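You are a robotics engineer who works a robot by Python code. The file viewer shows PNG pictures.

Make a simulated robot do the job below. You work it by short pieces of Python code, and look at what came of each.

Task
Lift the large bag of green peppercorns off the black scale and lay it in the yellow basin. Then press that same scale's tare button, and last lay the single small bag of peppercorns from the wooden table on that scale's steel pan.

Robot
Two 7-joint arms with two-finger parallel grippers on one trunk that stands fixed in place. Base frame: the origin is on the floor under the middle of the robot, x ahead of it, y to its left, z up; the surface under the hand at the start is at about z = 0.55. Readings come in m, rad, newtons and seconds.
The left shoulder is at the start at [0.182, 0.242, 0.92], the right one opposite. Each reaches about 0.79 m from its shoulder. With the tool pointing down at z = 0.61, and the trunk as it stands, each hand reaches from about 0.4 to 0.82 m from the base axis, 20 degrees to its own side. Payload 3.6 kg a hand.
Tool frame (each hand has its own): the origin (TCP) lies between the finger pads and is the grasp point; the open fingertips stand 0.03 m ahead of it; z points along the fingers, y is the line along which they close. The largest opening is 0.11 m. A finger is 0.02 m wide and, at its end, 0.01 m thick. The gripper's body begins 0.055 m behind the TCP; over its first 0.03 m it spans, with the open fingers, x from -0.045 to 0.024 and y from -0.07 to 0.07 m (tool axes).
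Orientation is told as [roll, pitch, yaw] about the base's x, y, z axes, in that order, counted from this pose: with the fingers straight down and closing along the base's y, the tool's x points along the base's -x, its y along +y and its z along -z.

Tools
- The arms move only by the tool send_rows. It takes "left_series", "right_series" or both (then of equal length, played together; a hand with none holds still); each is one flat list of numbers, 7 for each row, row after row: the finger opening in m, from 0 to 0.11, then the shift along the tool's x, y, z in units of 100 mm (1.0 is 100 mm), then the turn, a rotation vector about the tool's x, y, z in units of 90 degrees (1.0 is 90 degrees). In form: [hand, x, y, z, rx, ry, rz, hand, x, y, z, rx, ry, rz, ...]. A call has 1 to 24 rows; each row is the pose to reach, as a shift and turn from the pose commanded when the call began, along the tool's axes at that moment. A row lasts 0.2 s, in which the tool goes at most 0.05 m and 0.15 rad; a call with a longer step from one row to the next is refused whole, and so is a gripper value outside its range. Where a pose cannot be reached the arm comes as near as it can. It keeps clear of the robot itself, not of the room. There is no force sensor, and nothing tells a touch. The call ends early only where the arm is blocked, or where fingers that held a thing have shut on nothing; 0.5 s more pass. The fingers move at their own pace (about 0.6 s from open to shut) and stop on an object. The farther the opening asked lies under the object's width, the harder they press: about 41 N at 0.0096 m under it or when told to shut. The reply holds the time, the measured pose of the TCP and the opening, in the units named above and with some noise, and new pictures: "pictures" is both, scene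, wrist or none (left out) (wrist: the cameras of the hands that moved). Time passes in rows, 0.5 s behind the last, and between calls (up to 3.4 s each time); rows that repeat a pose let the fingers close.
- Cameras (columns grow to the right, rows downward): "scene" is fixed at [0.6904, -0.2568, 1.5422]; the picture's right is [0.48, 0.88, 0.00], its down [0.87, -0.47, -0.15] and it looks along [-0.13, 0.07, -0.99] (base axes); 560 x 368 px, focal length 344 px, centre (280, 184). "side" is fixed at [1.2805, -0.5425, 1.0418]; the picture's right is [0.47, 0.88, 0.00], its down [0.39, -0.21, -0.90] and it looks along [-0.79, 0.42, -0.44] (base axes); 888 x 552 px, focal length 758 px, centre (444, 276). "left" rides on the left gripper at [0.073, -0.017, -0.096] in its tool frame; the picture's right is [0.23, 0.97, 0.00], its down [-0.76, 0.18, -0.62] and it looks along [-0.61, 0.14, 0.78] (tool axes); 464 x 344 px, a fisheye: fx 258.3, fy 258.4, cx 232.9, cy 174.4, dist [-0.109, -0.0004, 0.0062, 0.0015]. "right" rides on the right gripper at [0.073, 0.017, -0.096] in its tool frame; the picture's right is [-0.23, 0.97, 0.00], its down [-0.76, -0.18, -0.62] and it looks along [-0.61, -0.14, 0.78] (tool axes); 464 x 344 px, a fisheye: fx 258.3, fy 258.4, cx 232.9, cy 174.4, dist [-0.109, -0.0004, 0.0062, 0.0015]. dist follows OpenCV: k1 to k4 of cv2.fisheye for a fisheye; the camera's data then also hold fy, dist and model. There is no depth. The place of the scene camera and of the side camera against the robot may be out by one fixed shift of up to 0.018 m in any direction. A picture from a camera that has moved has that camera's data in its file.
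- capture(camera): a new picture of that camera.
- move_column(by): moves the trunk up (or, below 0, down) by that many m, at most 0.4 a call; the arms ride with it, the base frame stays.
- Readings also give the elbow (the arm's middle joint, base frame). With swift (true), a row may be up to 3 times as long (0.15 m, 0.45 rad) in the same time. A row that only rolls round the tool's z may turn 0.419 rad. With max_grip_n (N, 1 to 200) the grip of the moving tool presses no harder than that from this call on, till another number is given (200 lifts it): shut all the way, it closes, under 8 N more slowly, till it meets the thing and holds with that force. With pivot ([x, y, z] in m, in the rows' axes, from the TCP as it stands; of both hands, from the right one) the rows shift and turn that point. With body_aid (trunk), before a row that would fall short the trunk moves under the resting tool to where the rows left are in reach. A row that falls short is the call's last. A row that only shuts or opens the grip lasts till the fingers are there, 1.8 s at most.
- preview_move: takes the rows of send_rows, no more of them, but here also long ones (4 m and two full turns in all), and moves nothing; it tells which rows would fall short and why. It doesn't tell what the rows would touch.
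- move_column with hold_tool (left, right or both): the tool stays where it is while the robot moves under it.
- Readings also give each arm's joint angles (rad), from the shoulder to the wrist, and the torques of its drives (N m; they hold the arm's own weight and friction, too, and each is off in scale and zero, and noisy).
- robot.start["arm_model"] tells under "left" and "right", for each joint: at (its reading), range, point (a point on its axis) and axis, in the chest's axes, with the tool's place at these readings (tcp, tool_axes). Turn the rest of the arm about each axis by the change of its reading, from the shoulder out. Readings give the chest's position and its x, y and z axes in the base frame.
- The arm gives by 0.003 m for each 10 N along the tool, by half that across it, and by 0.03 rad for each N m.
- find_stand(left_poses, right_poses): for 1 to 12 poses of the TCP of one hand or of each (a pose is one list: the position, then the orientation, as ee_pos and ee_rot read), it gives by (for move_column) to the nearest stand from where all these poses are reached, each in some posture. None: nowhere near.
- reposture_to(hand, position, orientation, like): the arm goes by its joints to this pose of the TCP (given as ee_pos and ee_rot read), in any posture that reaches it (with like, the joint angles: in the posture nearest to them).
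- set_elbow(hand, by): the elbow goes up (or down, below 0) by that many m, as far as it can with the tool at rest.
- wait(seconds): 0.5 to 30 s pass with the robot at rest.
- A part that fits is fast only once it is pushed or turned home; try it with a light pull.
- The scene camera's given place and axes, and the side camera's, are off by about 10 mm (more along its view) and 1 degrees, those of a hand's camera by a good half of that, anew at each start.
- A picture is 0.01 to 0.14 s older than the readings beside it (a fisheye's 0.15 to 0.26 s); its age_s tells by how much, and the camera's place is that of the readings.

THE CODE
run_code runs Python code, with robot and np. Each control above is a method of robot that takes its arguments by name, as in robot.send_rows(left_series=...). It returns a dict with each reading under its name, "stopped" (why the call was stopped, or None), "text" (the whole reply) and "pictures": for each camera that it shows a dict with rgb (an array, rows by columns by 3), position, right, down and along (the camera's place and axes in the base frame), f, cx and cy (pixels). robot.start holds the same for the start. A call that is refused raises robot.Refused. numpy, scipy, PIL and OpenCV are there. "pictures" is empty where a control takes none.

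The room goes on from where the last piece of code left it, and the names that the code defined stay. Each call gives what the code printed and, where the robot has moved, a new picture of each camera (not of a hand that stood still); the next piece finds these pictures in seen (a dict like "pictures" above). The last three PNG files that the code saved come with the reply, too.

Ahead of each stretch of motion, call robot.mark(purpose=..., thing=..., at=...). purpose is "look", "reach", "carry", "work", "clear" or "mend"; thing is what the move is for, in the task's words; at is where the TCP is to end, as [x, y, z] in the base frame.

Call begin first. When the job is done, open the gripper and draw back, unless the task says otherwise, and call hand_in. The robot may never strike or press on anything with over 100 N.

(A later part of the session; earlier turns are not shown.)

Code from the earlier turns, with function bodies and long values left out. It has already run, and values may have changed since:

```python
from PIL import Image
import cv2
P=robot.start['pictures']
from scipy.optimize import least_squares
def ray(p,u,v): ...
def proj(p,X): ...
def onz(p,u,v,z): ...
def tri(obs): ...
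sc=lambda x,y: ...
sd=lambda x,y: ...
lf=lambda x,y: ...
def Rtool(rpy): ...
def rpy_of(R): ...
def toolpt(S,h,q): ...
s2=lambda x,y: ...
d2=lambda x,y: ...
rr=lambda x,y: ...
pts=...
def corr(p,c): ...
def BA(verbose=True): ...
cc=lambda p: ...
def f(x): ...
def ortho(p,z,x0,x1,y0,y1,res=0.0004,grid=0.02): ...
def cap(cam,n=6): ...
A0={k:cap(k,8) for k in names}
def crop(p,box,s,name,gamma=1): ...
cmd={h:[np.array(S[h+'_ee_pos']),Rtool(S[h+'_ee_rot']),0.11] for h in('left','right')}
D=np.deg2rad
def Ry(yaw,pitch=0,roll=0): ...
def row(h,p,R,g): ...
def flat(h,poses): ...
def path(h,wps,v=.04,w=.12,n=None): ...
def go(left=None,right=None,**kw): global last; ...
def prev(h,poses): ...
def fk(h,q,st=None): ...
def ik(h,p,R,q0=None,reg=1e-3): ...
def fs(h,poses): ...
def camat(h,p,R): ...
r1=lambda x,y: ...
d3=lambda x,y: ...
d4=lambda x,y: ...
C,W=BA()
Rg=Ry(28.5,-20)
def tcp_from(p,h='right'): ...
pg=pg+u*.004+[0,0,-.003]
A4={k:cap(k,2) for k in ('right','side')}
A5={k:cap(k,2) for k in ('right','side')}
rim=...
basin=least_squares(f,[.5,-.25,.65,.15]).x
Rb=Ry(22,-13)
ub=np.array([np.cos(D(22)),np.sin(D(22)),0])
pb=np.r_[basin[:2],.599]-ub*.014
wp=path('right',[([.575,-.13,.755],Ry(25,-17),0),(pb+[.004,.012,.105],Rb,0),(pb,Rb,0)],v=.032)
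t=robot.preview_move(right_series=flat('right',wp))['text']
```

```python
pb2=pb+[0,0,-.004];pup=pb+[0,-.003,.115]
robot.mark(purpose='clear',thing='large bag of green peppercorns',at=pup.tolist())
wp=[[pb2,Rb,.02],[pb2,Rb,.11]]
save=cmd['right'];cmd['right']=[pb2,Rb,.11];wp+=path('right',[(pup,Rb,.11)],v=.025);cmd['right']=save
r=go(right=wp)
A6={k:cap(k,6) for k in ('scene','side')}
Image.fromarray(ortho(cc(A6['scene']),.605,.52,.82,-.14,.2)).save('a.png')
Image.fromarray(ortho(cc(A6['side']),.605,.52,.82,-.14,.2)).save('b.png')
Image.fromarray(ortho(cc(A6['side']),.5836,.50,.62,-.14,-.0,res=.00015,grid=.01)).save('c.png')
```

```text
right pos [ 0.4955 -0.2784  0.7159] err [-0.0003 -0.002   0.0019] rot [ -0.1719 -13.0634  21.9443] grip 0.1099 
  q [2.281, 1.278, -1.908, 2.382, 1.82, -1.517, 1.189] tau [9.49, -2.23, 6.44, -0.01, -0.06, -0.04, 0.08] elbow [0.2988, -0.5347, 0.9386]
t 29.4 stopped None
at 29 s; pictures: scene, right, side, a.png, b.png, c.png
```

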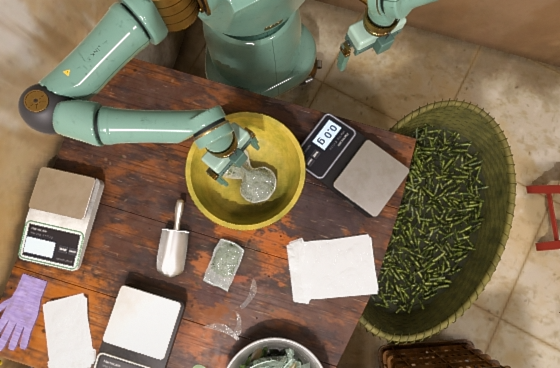

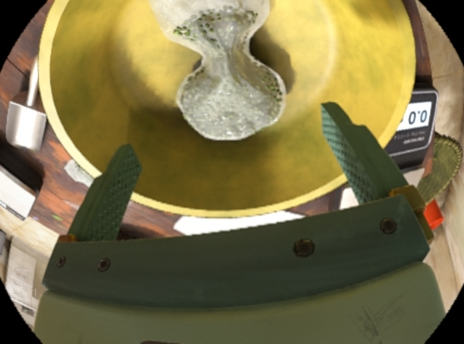

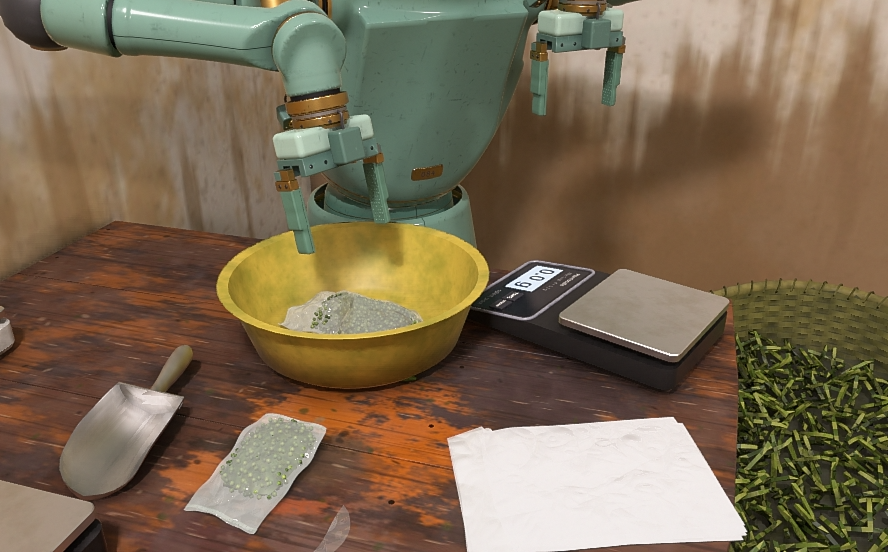

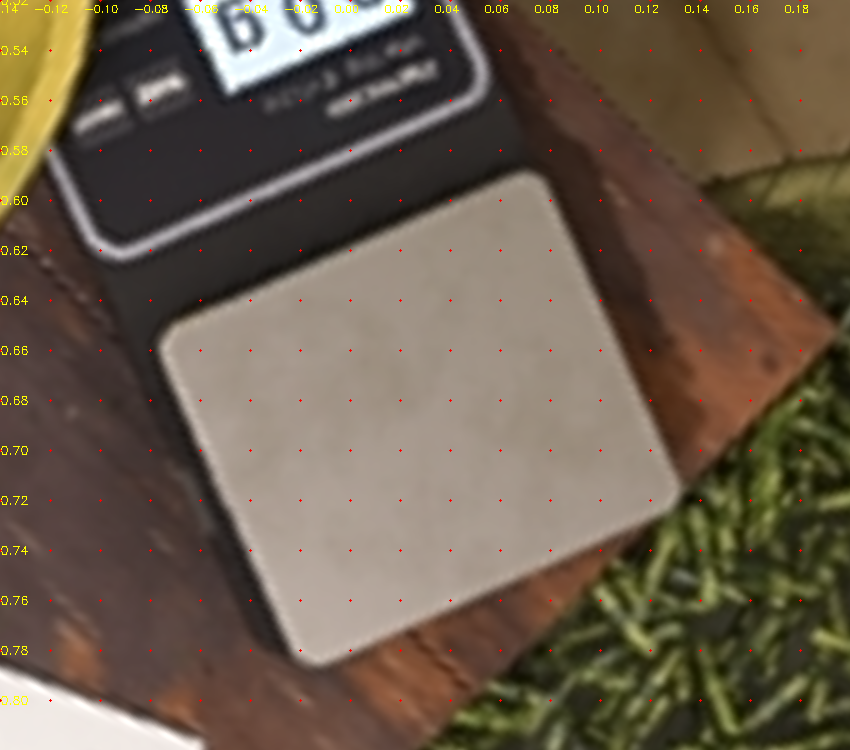

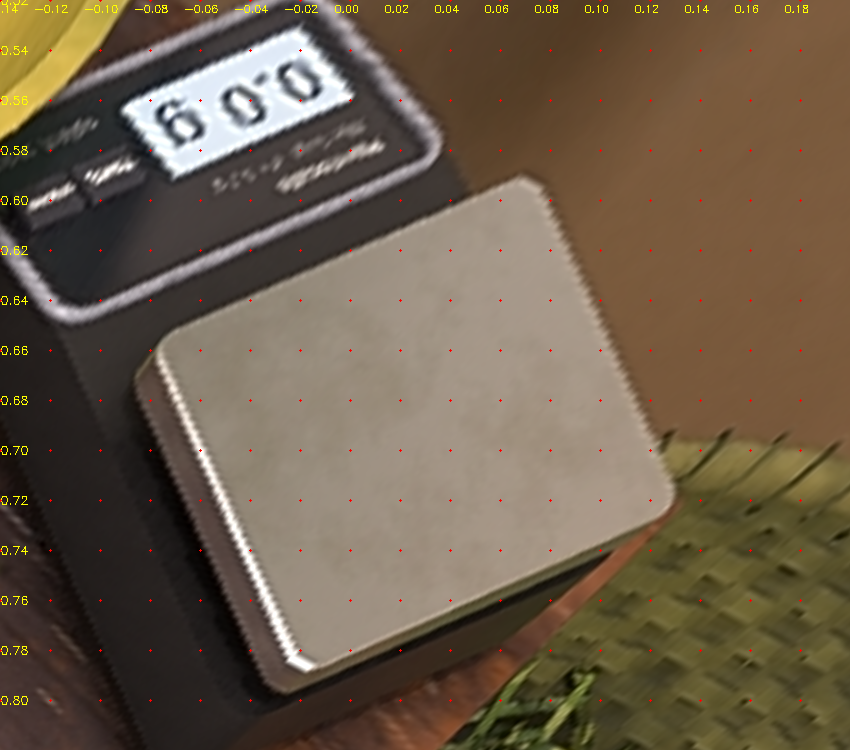

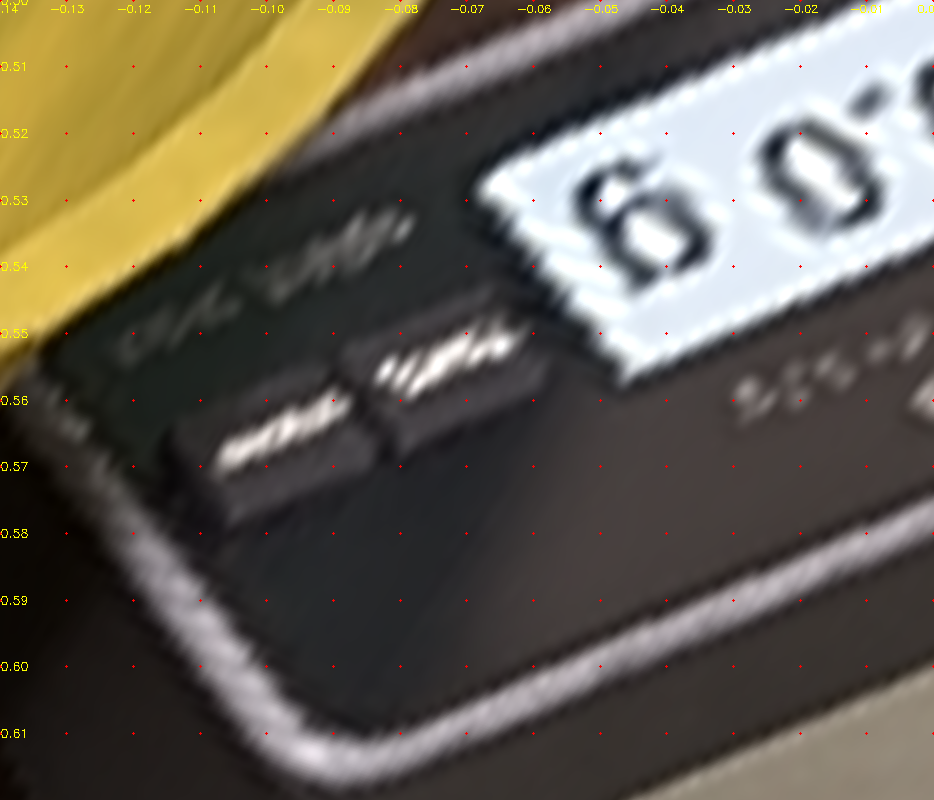

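```python
Rt=Ry(23,-7);btn=W['btn1'].copy()
ptouch=btn-Rt[:,2]*.03
ph=ptouch-Rt[:,2]*.03
wp=path('right',[([.525,-.16,.716],Ry(22.5,-10),0),(ptouch-Rt[:,2]*.085,Rt,0),(ph,Rt,0)],v=.028)
print(len(wp));t=robot.preview_move(right_series=flat('right',wp))['text'];print(t)
if 'short' not in t:
    robot.mark(purpose='reach',thing="black scale's tare button",at=ptouch.tolist())
    r=go(right=wp);S7=r
    A7={k:cap(k,8) for k in ('side','scene','right')}
    crop(A7['right'],(130,20,350,190),6,'a.png')
    crop(A7['side'],(440,200,620,340),7,'b.png')
```

```text
13
every row is in reach
right pos [ 0.5466 -0.0749  0.6437] err [0.0003 0.0009 0.0006] rot [-0.0573 -6.8182 23.0902] grip 0.0352 
  q [2.089, 0.454, -1.913, 1.943, 1.784, -1.424, 1.536] tau [14.86, 0.64, 7.47, 0.14, 0.02, 0.09, -0.02] elbow [0.4744, -0.3541, 0.9226]
t 32.4 stopped None
at 34 s; pictures: scene, right, side, a.png, b.png
```

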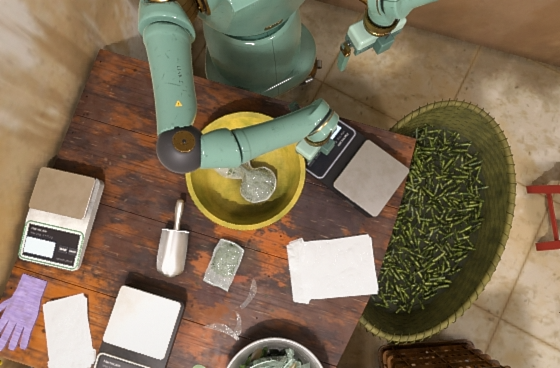

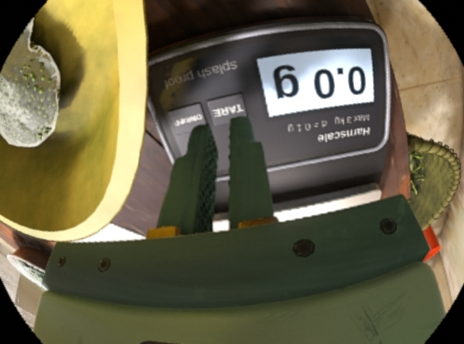

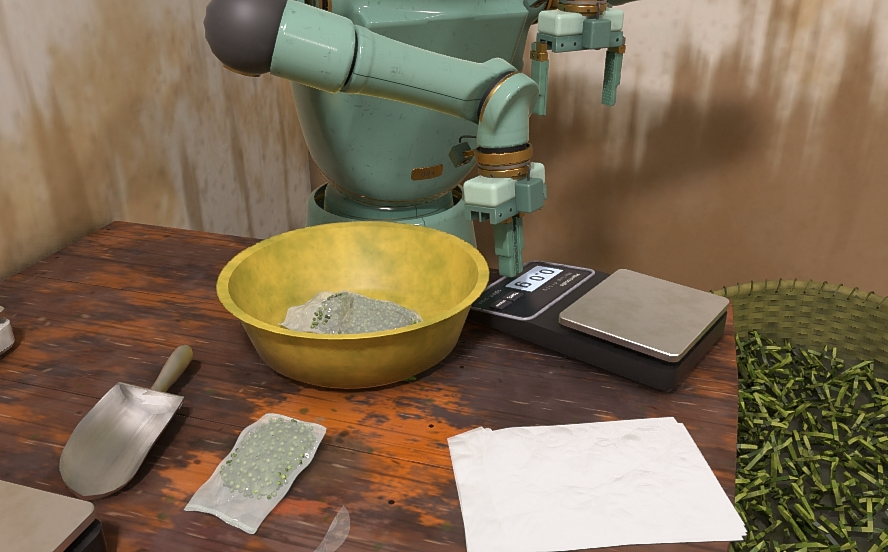

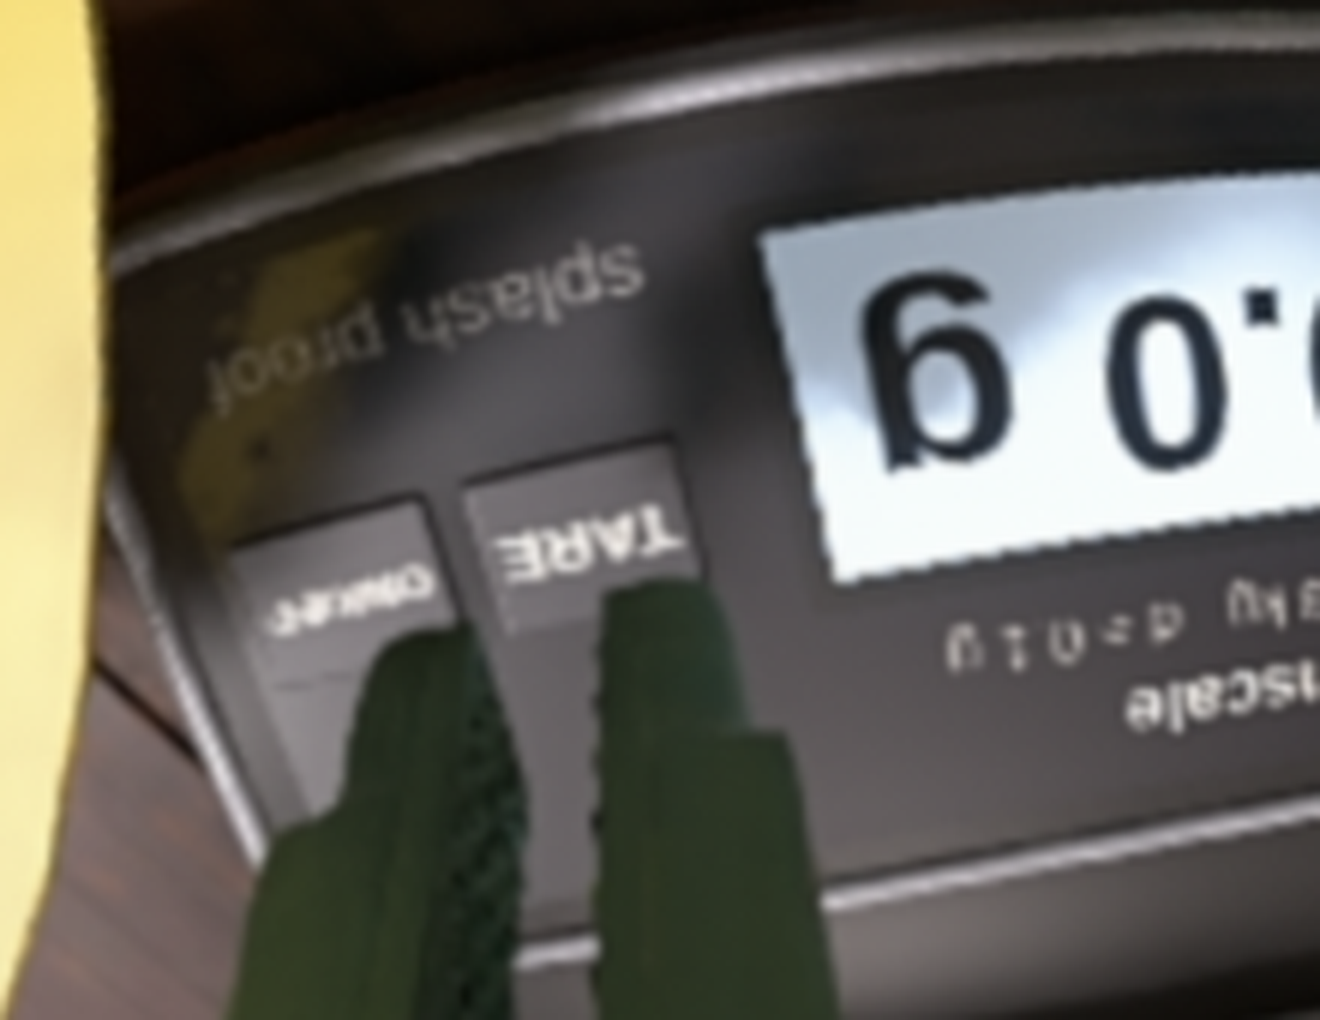

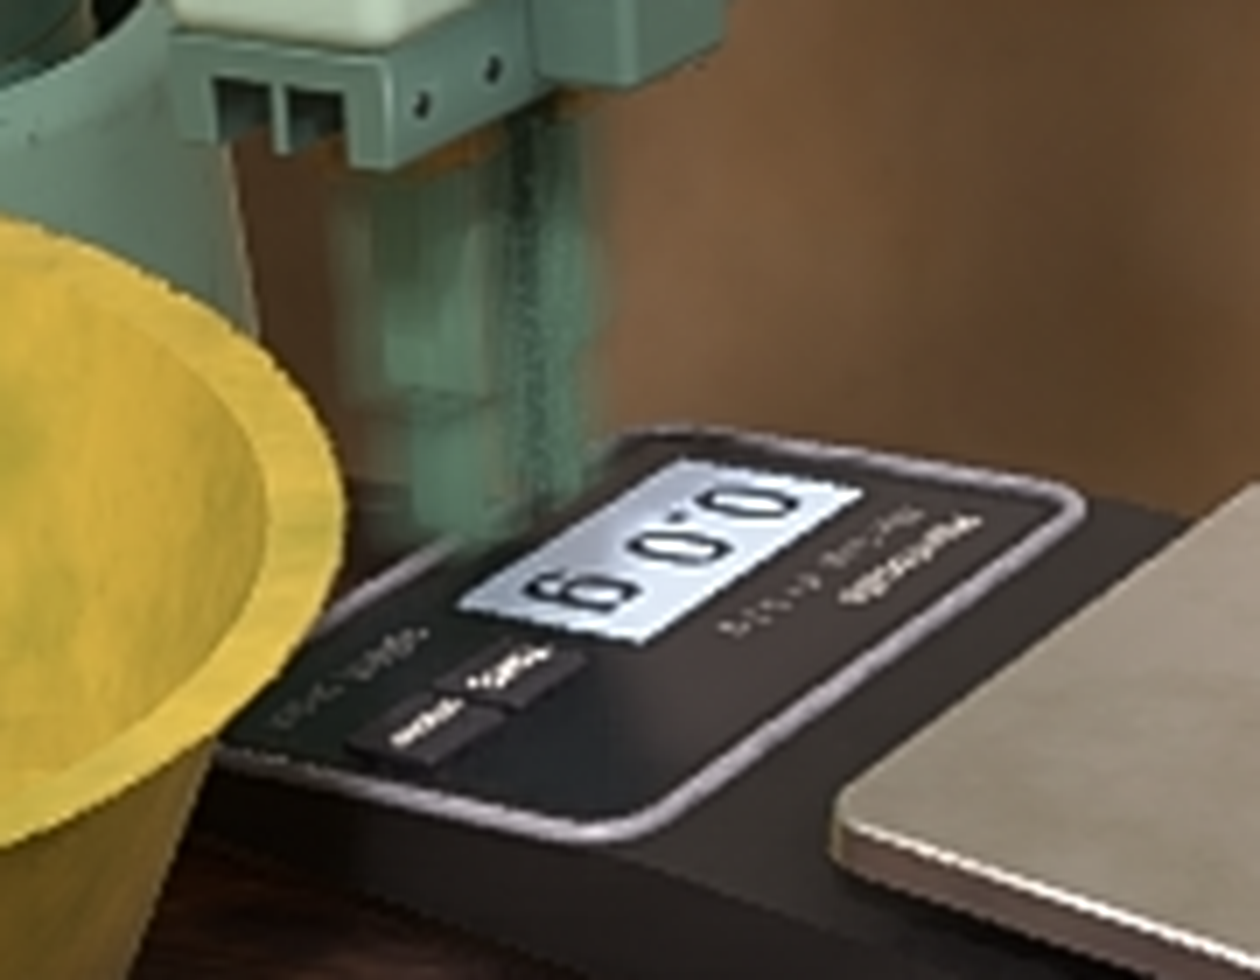

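```python
A8={k:cap(k,4) for k in ('scene','side','right')}
r7=lambda x,y:(130+x/6,20+y/6)
pts['btn1'].append((A7['right'],r7(590,543)))
pts['btn2'].append((A7['right'],r7(350,600)))
pts['D'].append((A7['right'],r7(758,234)))
pts['C'].append((A7['right'],r7(835,583)))
pts['A'].append((A7['right'],(371.5,49)))
pts['B'].append((A7['right'],(374,101.5)))
pts['B'].append((A7['side'],(440+865/7,200+492/7)))
print(onz(cc(A7['right']),*r7(590,543),.5836))
C,W=BA()
t,Rm=tcp_from(A8['right']);print(t,Rm.T@(W['btn1']-t),Rm.T@(W['btn2']-t))
for k in 'ABCD': print(Rm.T@(W[k]-t))
for q in [(463,487),(672,443),(508,637),(418,500)]: print(Rm.T@(onz(cc(A7['right']),*r7(*q),W['btn1'][2])-t))
crop(A8['right'],(130,20,350,190),4,'a.png')
d=np.abs(A8['side']['rgb'].astype(int)-A0['side']['rgb'].astype(int))*3
Image.fromarray(d.clip(0,255).astype(np.uint8)).save('b.png')
```

```text
[ 0.5516 -0.0681  0.5836]
{'scene': array([-0.0104,  0.0056, -0.007 , -0.015 ,  0.0058, -0.0008]), 'side': array([-0.017 ,  0.0113,  0.0007,  0.0044,  0.005 ,  0.0006]), 'left': array([ 0.0045, -0.0019, -0.0006, -0.0019,  0.002 ,  0.0005]), 'right': array([ 0.0029, -0.0002,  0.0042, -0.0064,  0.0112, -0.0029])} 21.378425716863163
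A [0.4807 0.0167 0.577 ] [[-0.0, 0.2], [0.5, -0.3], [-0.0, -0.2], [0.2, 0.2], [-0.2, -0.2]]
B [0.5189 0.0336 0.582 ] [[-0.3, 0.2], [0.2, 0.1], [-0.0, -0.4], [-0.1, 0.1], [0.0, -0.2]]
C [ 0.5528 -0.0413  0.5816] [[-0.1, -0.4], [0.3, -0.0], [0.0, -0.2], [-0.2, 0.0]]
D [ 0.5143 -0.0585  0.5761] [[0.7, 0.7], [0.2, -0.1], [-0.1, 0.3], [-0.0, -0.3]]
pan1 [ 0.655  -0.0754  0.6053] [[0.2, 0.0], [-0.1, 0.0]]
pan2 [ 0.7854 -0.018   0.6045] [[-0.1, -0.0], [0.1, -0.0]]
flap1 [ 0.6008 -0.0577  0.6047] [[0.7, -0.8], [-0.1, -0.0], [-0.6, 0.2]]
flap2 [0.5569 0.0214 0.614 ] [[0.0, -0.1], [-0.1, 0.1]]
btn1 [ 0.5516 -0.0697  0.5829] [[0.4, -0.6], [1.0, -0.1], [-0.4, -0.2]]
btn2 [ 0.5632 -0.0949  0.5825] [[0.1, -0.3], [1.7, -0.1], [-0.4, -0.2]]
sb1 [ 0.7143 -0.5193  0.5514] [[0.5, 0.4], [-0.0, -0.1], [-0.2, -0.2]]
sb2 [ 0.7729 -0.4729  0.5523] [[-0.1, 0.0], [-0.0, -0.0], [0.2, -0.0]]
sb3 [ 0.6911 -0.376   0.5743] [[-0.2, 0.0], [0.1, 0.0]]
sb4 [ 0.6342 -0.4197  0.5697] [[-0.0, 0.0], [0.0, 0.0]]
pap1 [ 0.741  -0.2683  0.5559] [[-0.3, 0.2], [0.4, 0.0], [-0.9, -0.4]]
hole1 [ 0.791  -0.3529  0.551 ] [[-0.1, 0.0], [0.0, 0.0]]
scoop [ 0.5746 -0.489   0.5768] [[-0.3, -0.3], [-0.1, 0.1], [0.4, 0.1]]
tcorner [0.6502 0.2244 0.5494] [[0.0, 0.4], [-0.1, 0.1], [0.3, -0.2]]
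pap3 [ 0.8217 -0.0467  0.5583] [[0.2, -0.2], [-0.3, 0.1], [0.2, 0.4]]
pep1 [ 0.7102 -0.0099  0.6336] [[-0.5, 0.2], [0.4, 0.4]]
pep2 [ 0.7185 -0.0056  0.6361] [[-0.2, 0.1], [0.2, 0.2]]
pep3 [ 0.6526 -0.0311  0.6267] [[-0.6, 0.1], [0.3, 0.4]]
[[-0.5, -0.4], [-1.6, 0.2], [-0.3, 0.2], [-0.4, 0.8], [-1.1, 0.2], [-0.4, 0.2], [0.4, -0.3], [2.2, 1.1], [2.4, -0.3], [2.8, 2.1], [0.2, -0.9], [0.1, 0.2], [0.0, 0.7], [0.4, -0.4], [-0.1, 0.5], [0.1, -0.6], [-0.5, 0.4]]
[ 0.5476 -0.0735  0.6424] [0.0018 0.002  0.0597] [ 0.0012 -0.0257  0.0603]
[0.0334 0.1094 0.0617]
[-0.0087  0.1099  0.0617]
[-0.0103  0.0276  0.0624]
[0.0323 0.027  0.0629]
[ 0.0119 -0.0091  0.0585]
[0.0118 0.0134 0.0585]
[-0.0083 -0.0096  0.0609]
[ 0.0116 -0.0142  0.0586]
at 34 s; pictures: a.png, b.png
```

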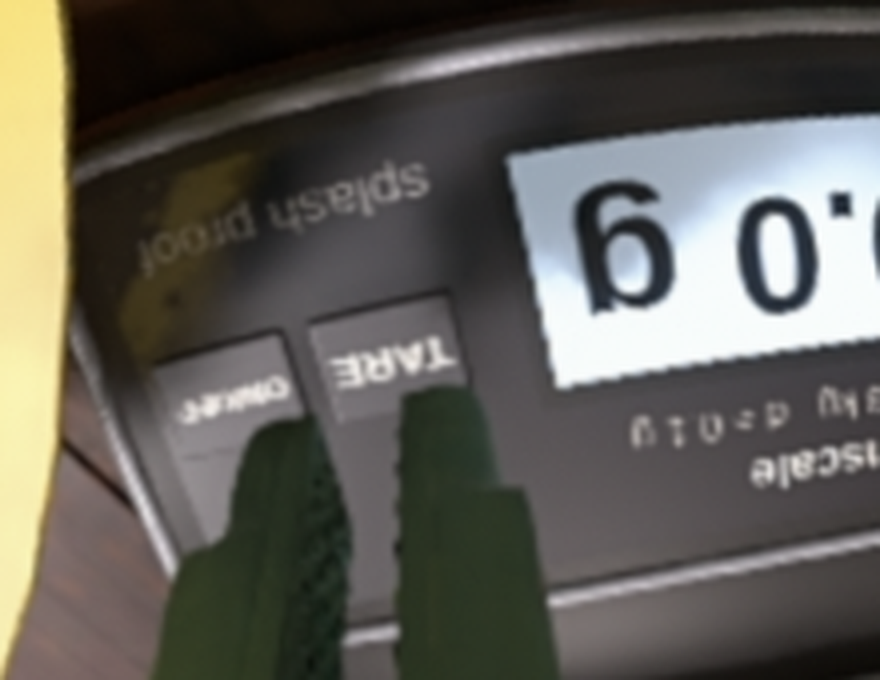

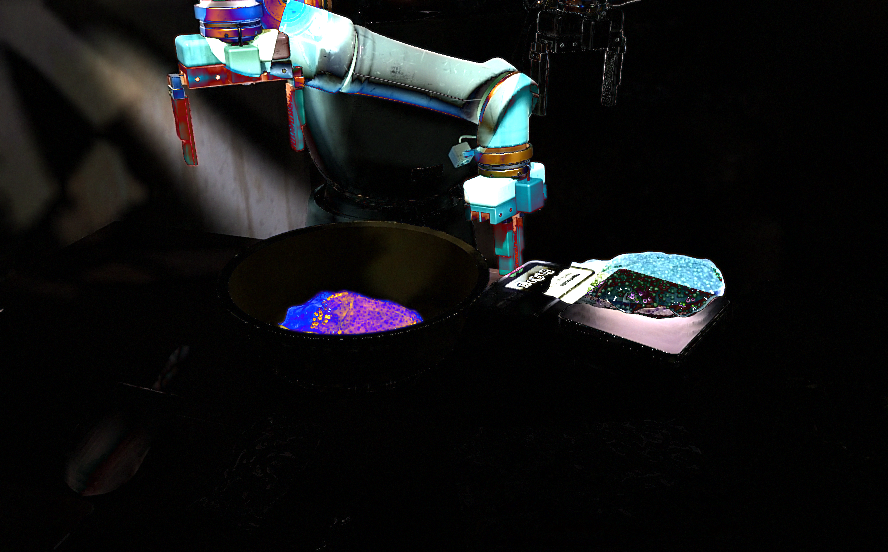

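```python
p0=cmd['right'][0].copy()
off=lambda z,s=1:[p0+Rt@[.002*s,.004*s,z],Rt,0.]
robot.mark(purpose='work',thing="black scale's tare button",at=off(.0355)[0].tolist())
r=go(right=[off(.004,.3),off(.011,.7),off(.018),off(.023),off(.027),off(.030),off(.033),off(.0355)],max_grip_n=200)
A9={k:cap(k,2) for k in ('side','right')}
t9,R9=tcp_from(A9['right']);print(Rm.T@(t9-t))
crop(A9['right'],(130,20,350,210),5,'a.png',.8)
crop(A9['side'],(460,240,580,330),10,'b.png',.7)
```

```text
right pos [ 0.547  -0.0723  0.6104] err [ 0.0001 -0.0011  0.0028] rot [-0.2292 -6.9328 23.1475] grip 0.0 
  q [2.014, 0.429, -1.934, 1.894, 1.695, -1.388, 1.532] tau [12.87, -0.7, 5.77, 1.09, 0.04, 0.23, 0.09] elbow [0.4748, -0.3467, 0.9016]
t 35.5 stopped None
[0.0049 0.0029 0.0333]
at 36 s; pictures: scene, right, side, a.png, b.png
```

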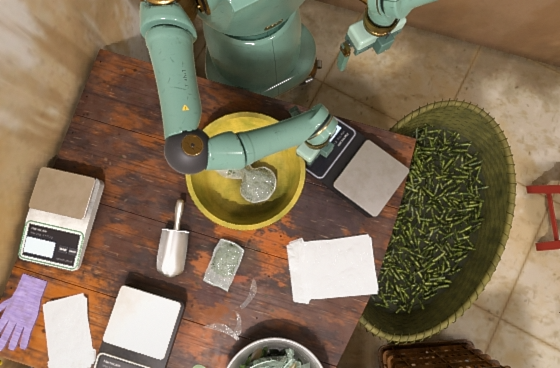

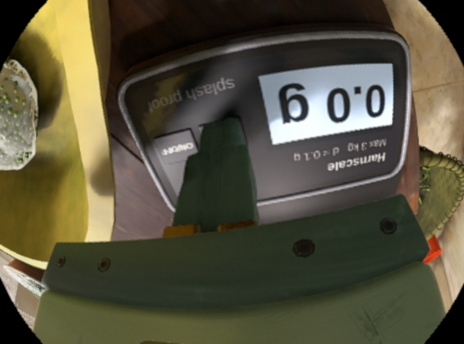

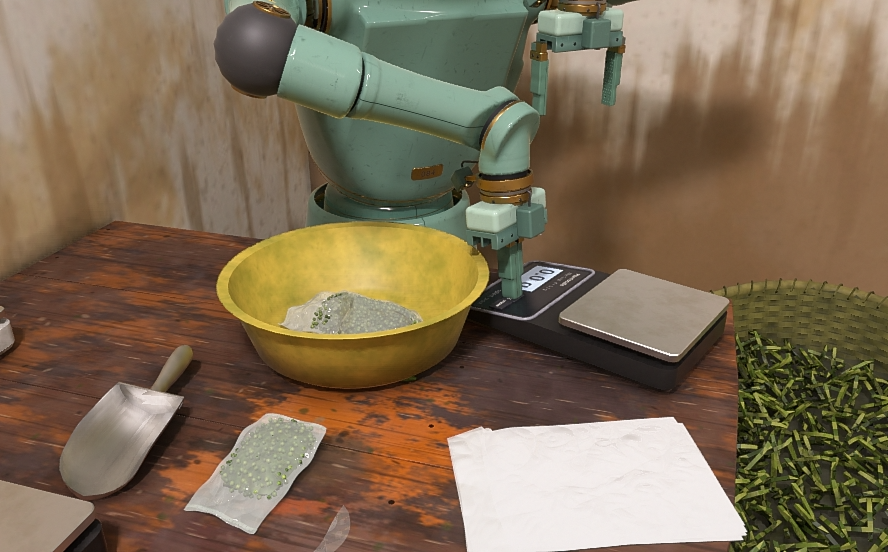

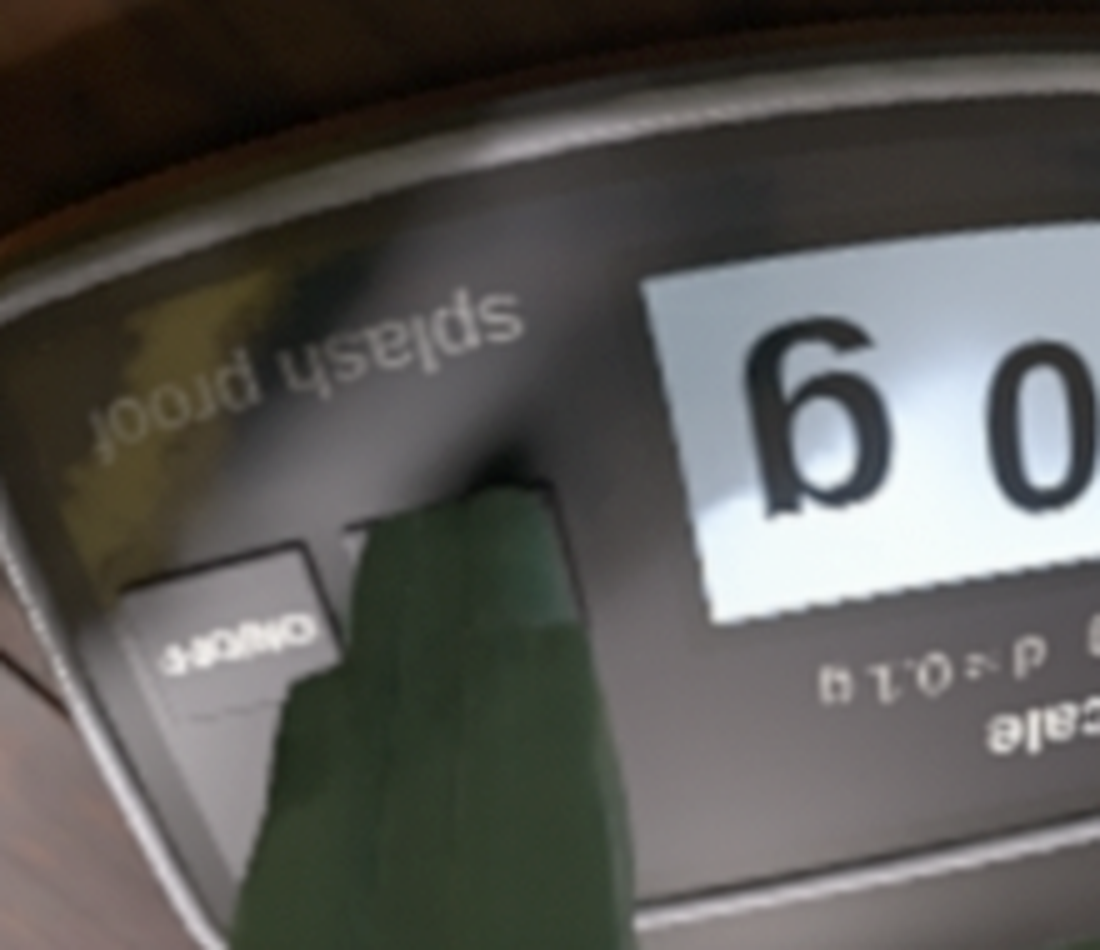

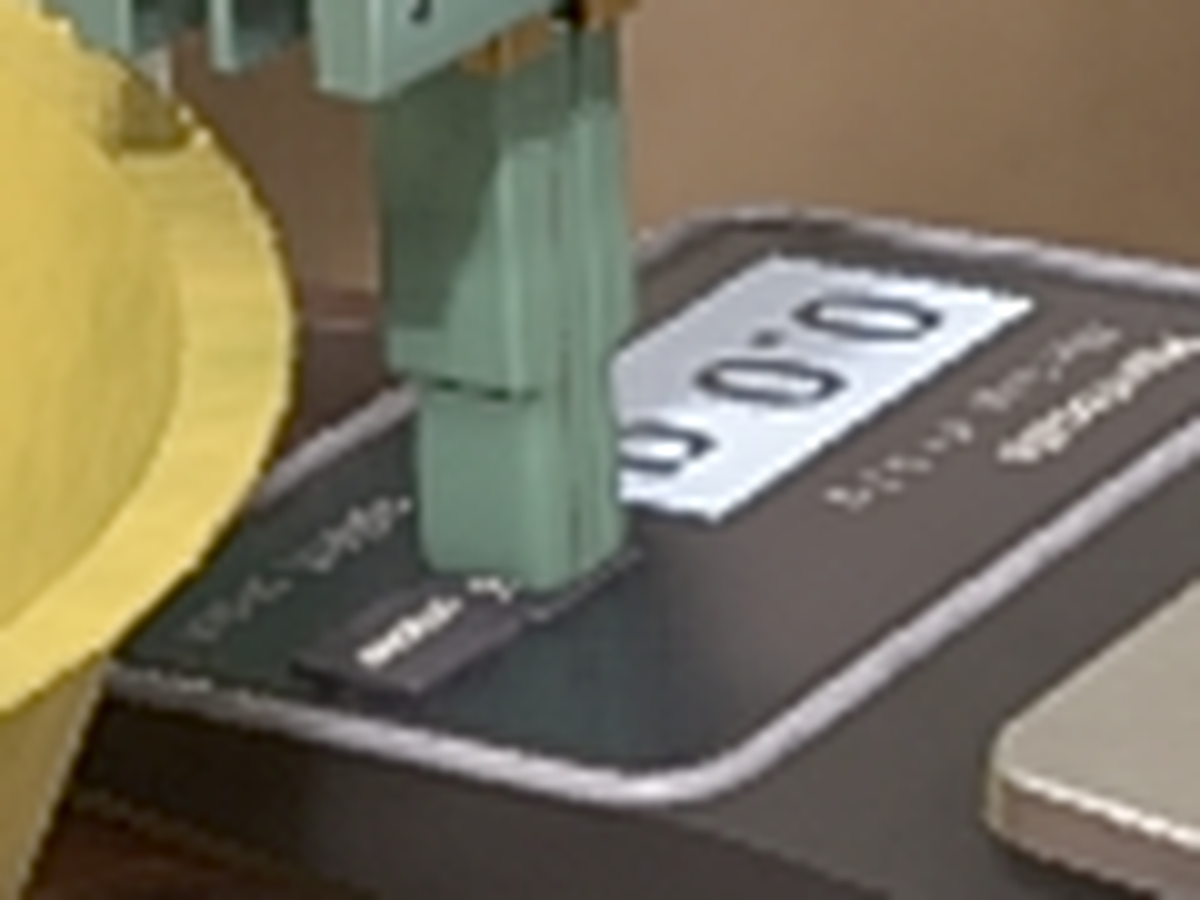

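```python
r=go(right=[off(.037),off(.0385)])
A10={k:cap(k,3) for k in ('side','right')}
t10,R10=tcp_from(A10['right']);print(Rm.T@(t10-t))
crop(A10['right'],(130,20,350,210),5,'a.png',.8)
ims=[]
for a in (A8,A9,A10):
    im=(255*(a['side']['rgb'][285:315,488:530]/255.)**.6).astype(np.uint8)
    ims.append(cv2.resize(im,None,fx=12,fy=12,interpolation=cv2.INTER_CUBIC))
Image.fromarray(np.hstack(ims)).save('b.png')
```

```text
right pos [ 0.547  -0.0723  0.6103] err [-0.0002 -0.0012  0.0056] rot [-0.2292 -6.9328 23.1475] grip 0.0 
  q [2.012, 0.428, -1.934, 1.892, 1.693, -1.388, 1.529] tau [10.93, -0.75, 4.54, 0.04, -0.23, 0.38, -0.02] elbow [0.4748, -0.3467, 0.9016]
t 36.2 stopped None
[0.0048 0.0029 0.0334]
at 36 s; pictures: scene, side, a.png, b.png
```

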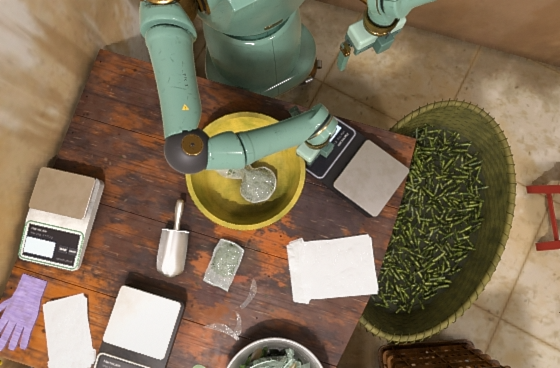

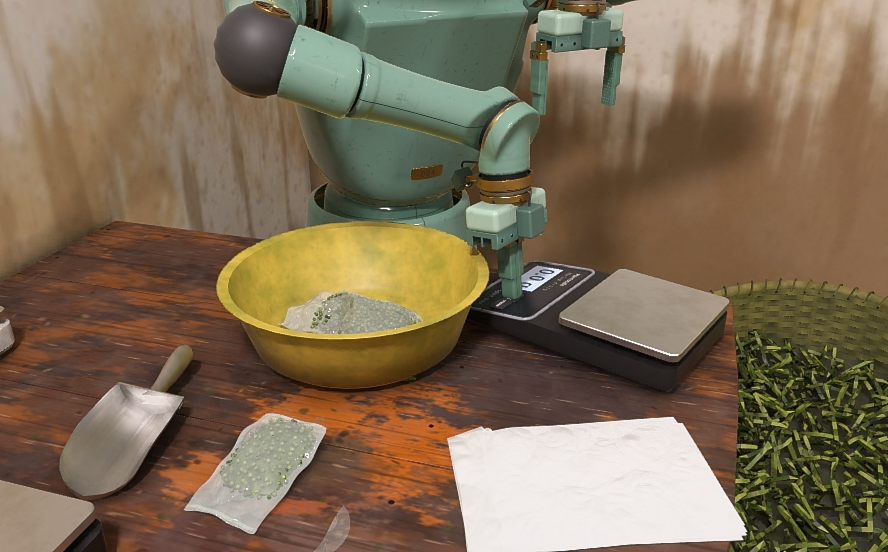

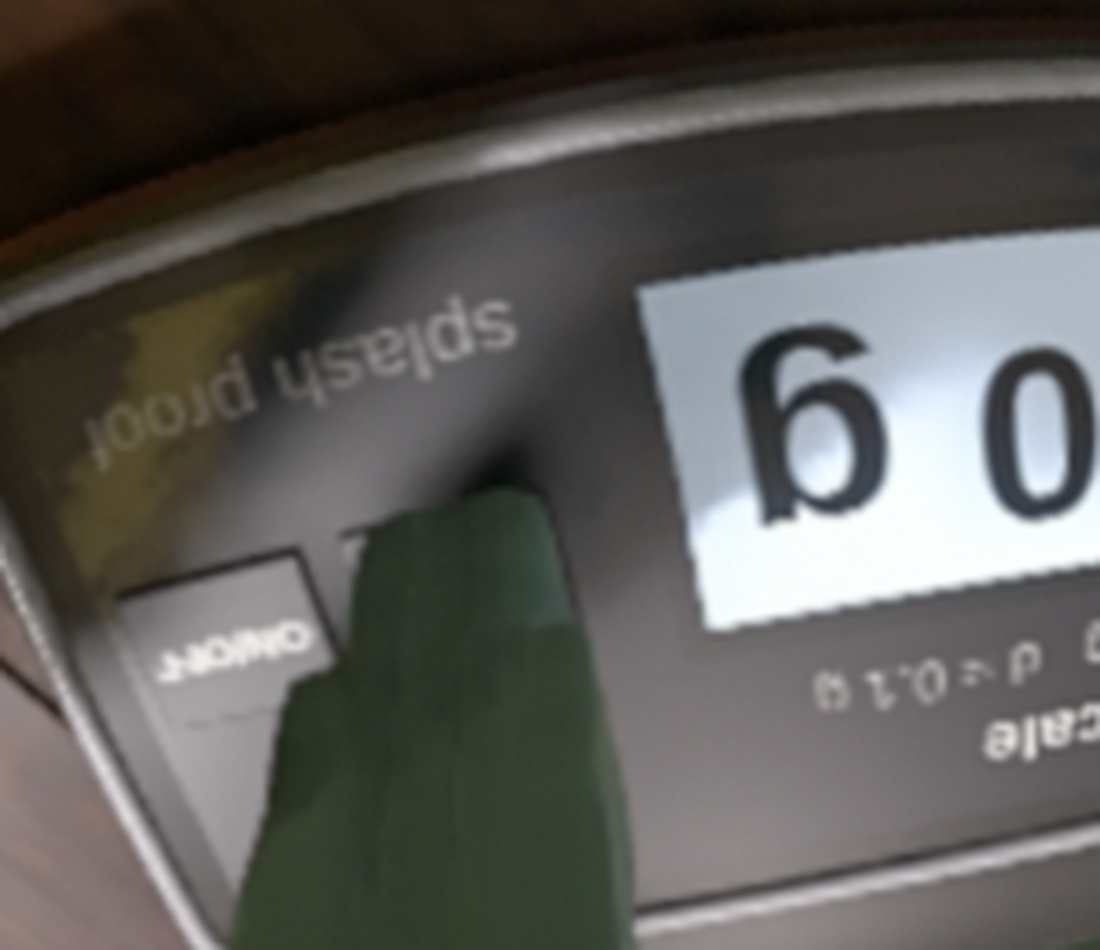

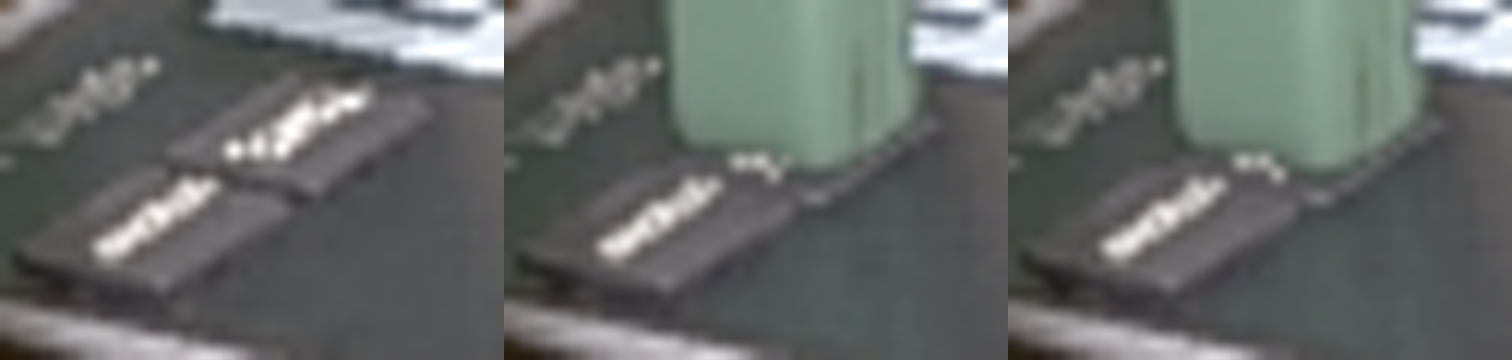

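```python
Rs_=Ry(-50,-5);ps=np.array([.690,-.4335,.585])
cam=ps+Rs_@[.073,.017,-.096];print(cam,np.linalg.norm(cam[:2]-basin[:2]))
camg=pg+Rg@[.073,.017,-.096];print(proj(cc(A4['side']),camg),(480+303/4,160+155/4))
up=np.array([np.cos(D(23)),np.sin(D(23)),0]);pp=np.array([.688,.028,.640])-.016*up
for pit in(-5,-8,-10,-12,-15): print(pit,ik('right',pp,Ry(23,pit)))
print(ik('right',ps,Rs_))
pa=off(-.072)[0]
prev('right',[(pa,Rt,0),([.64,-.27,.725],Ry(-18,-6),.1),(ps-Rs_[:,2]*.1,Rs_,.1),(ps,Rs_,.1),(ps+[.01,0,.12],Rs_,.1),(pp+[0,-.02,.07],Ry(23,-11),.1),(pp,Ry(23,-11),.1)])
```

```text
[ 0.6509 -0.3605  0.6743] 0.16948040906540138
[568.1963 200.8829] (555.75, 198.75)
-5 (array([ 1.9496,  0.0059, -1.7485,  1.0493,  1.9772, -1.5478,  1.117 ]), np.float64(1.577289434390471e-05))
-8 (array([ 1.9586,  0.0373, -1.7639,  1.1225,  1.915 , -1.4843,  1.1459]), np.float64(1.3259200117722082e-05))
-10 (array([ 1.9641,  0.0565, -1.774 ,  1.1678,  1.8715, -1.4441,  1.1667]), np.float64(1.181655646542912e-05))
-12 (array([ 1.969 ,  0.0743, -1.7841,  1.2106,  1.8263, -1.4058,  1.189 ]), np.float64(1.0507512678390424e-05))
-15 (array([ 1.9752,  0.0991, -1.7989,  1.2707,  1.7552, -1.352 ,  1.2255]), np.float64(8.735963532076263e-06))
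(array([ 1.9065,  0.8204, -1.8681,  1.051 ,  1.9851, -1.3464,  1.507 ]), np.float64(9.472528633379447e-06))
every row is in reach
at 36 s; pictures: scene, side
```

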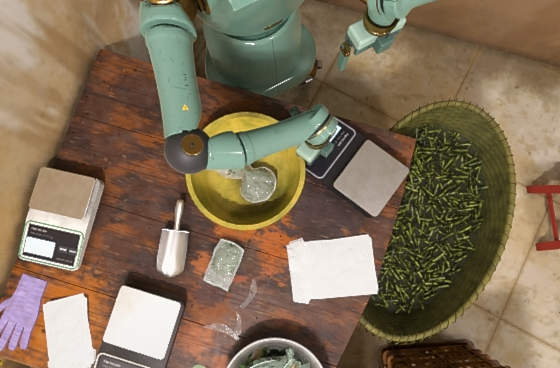

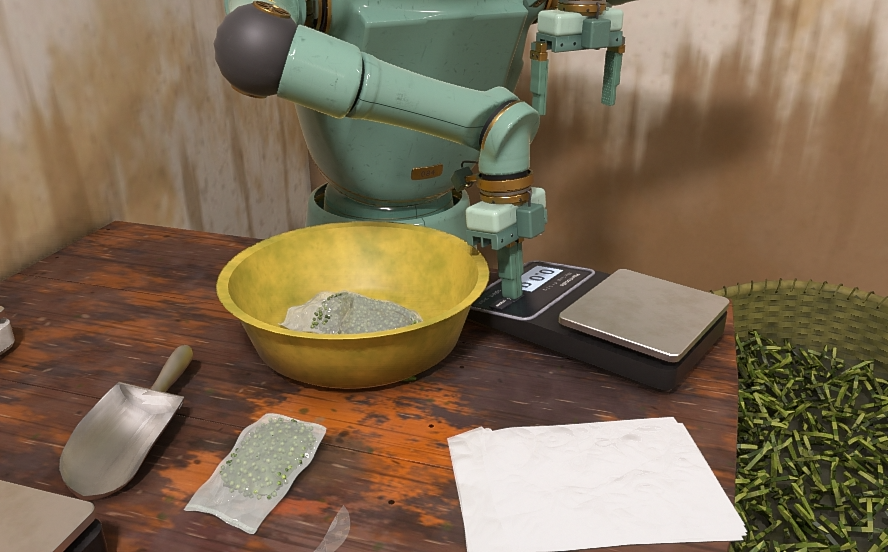

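```python
pa=off(-.058)[0]
robot.mark(purpose='clear',thing="black scale's tare button",at=pa.tolist())
r=go(right=path('right',[(pa,Rt,0)],v=.03))
robot.mark(purpose='reach',thing='small bag of peppercorns',at=ps.tolist())
wp=path('right',[([.63,-.26,.722],Ry(-18,-6),.08),(ps-Rs_[:,2]*.11+[0,.012,0],Ry(-47,-5),.1),(ps-Rs_[:,2]*.05,Rs_,.1)],v=.04);print(len(wp))
r=go(right=wp)
A11={k:cap(k,3) for k in ('side','right')}
Image.fromarray(ortho(cc(A11['right']),.567,.58,.82,-.58,-.32,res=.0003)).save('a.png')
crop(A11['side'],(460,240,580,330),8,'b.png',.7)
```

```text
right pos [ 0.5373 -0.0751  0.6992] err [ 0.0009  0.0006 -0.0012] rot [ 0.     -7.0474 22.9756] grip 0.0 
  q [2.218, 0.478, -1.871, 2.019, 1.934, -1.491, 1.574] tau [13.81, -0.55, 6.9, -0.35, -0.15, 0.05, 0.03] elbow [0.4715, -0.3601, 0.9655]
t 37.8 stopped None
16
right pos [ 0.6869 -0.4301  0.6335] err [-0.0003  0.0001 -0.0013] rot [ -0.1719  -4.8128 -49.8473] grip 0.1004 
  q [2.079, 0.864, -1.984, 1.169, 2.07, -1.412, 1.571] tau [16.64, -0.07, 6.06, -0.81, -0.13, -0.06, 0.11] elbow [0.4079, -0.4631, 0.9167]
t 41.5 stopped None
at 41 s; pictures: scene, right, side, a.png, b.png
```

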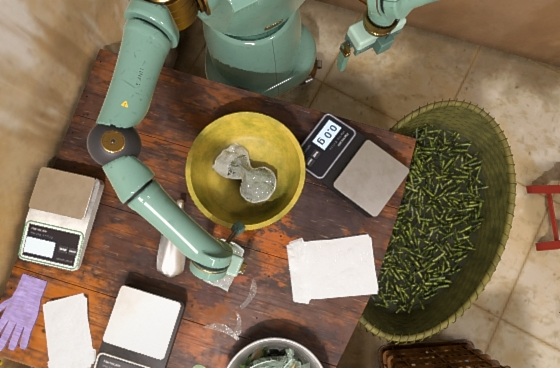

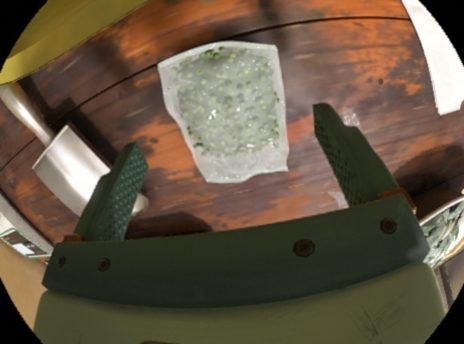

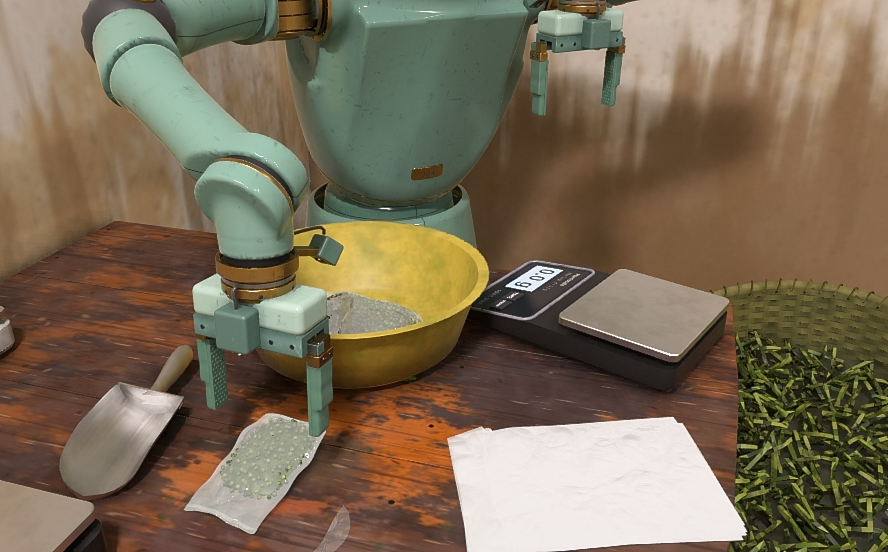

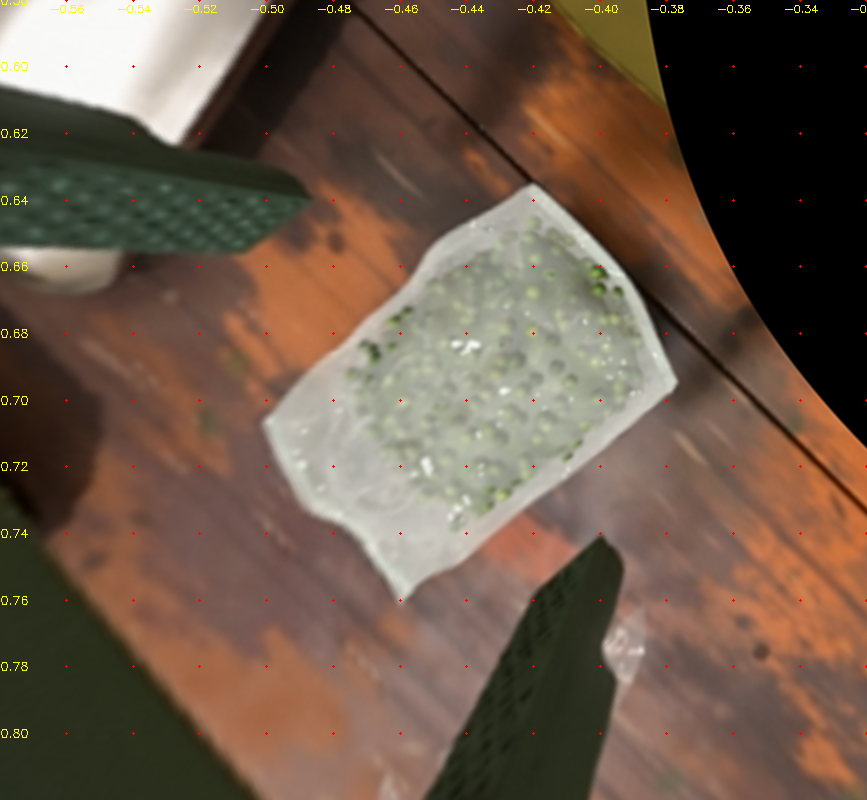

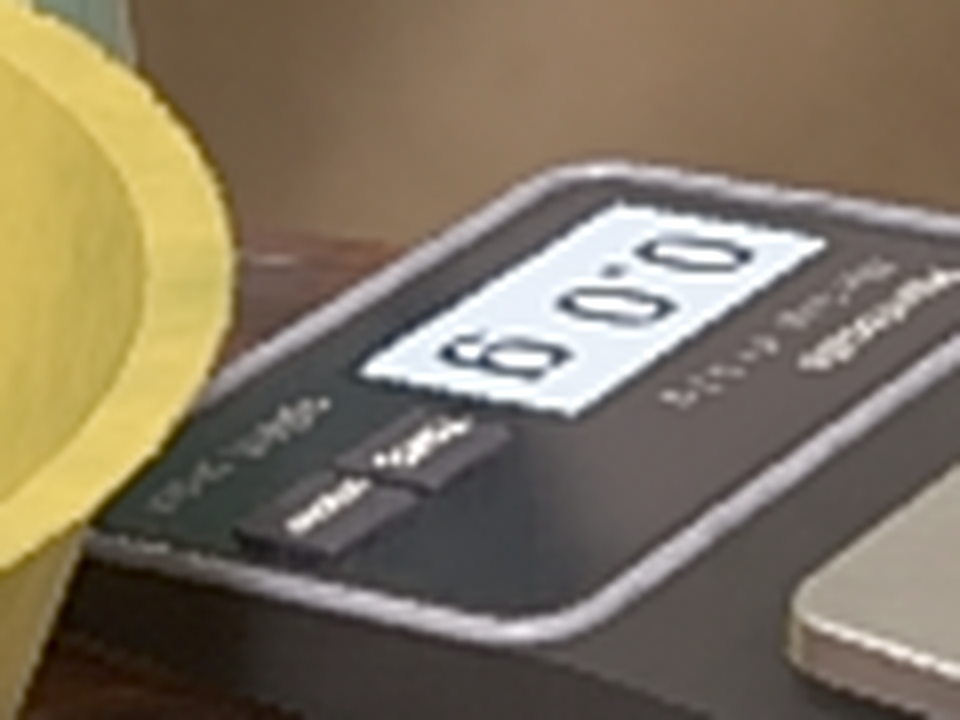

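```python
ps=np.array([.691,-.432,.586])
r=go(right=path('right',[(ps,Rs_,.1)],v=.016)+[[ps,Rs_,.03]],max_grip_n=15)
A12={k:cap(k,1) for k in ('right','side')}
crop(A12['side'],(170,370,370,550),5,'b.png')
```

```text
right pos [ 0.6905 -0.4316  0.5845] err [-0.0005  0.0004 -0.0015] rot [  0.      -4.9847 -49.79  ] grip 0.0295 
  q [1.977, 0.812, -1.995, 1.068, 2.042, -1.29, 1.492] tau [16.65, 0.68, 5.69, -1.08, 0.0, 0.01, 0.02] elbow [0.4182, -0.4472, 0.8932]
t 48.3 stopped stopped in row 6 (right hand): the held thing left the tool; the commanded pose is now the measured one
time: 48.3
left_ee_pos: [0.4258, 0.1029, 0.8068]
left_ee_rot: [0.001, 0.006, 0.001]
left_grip_width: 0.1096
left_joint angles: [2.217, 0.586, -1.436, 2.335, -1.969, 2.004, -2.035]
left_joint torques: [10.11, -0.1, 7.14, -0.18, 0.04, 0.02, 0.1]
left_elbow: [0.453, 0.392, 0.9693]
right_ee_pos: [0.6905, -0.4316, 0.5845]
right_ee_rot: [0.0, -0.087, -0.869]
right_grip_width: 0.0295
right_joint angles: [1.977, 0.812, -1.995, 1.068, 2.042, -1.29, 1.492]
right_joint torques: [16.65, 0.68, 5.69, -1.08, 0.0, 0.01, 0.02]
right_elbow: [0.4182, -0.4472, 0.8932]
right joints allow a turn about the tool's z of: [1.571, -4.538]
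trunk travel left (down, up): [-0.043, 0.72]
chest position: [0.1649, -0.0016, 0.9282]
chest axes: [[0.889, 0.0, -0.4579], [0.0, 1.0, 0.0], [0.4579, 0.0, 0.889]]
stopped in row 6 (right hand): the held thing left the tool; the commanded pose is now the measured one
at 49 s; pictures: scene, right, side, b.png
```

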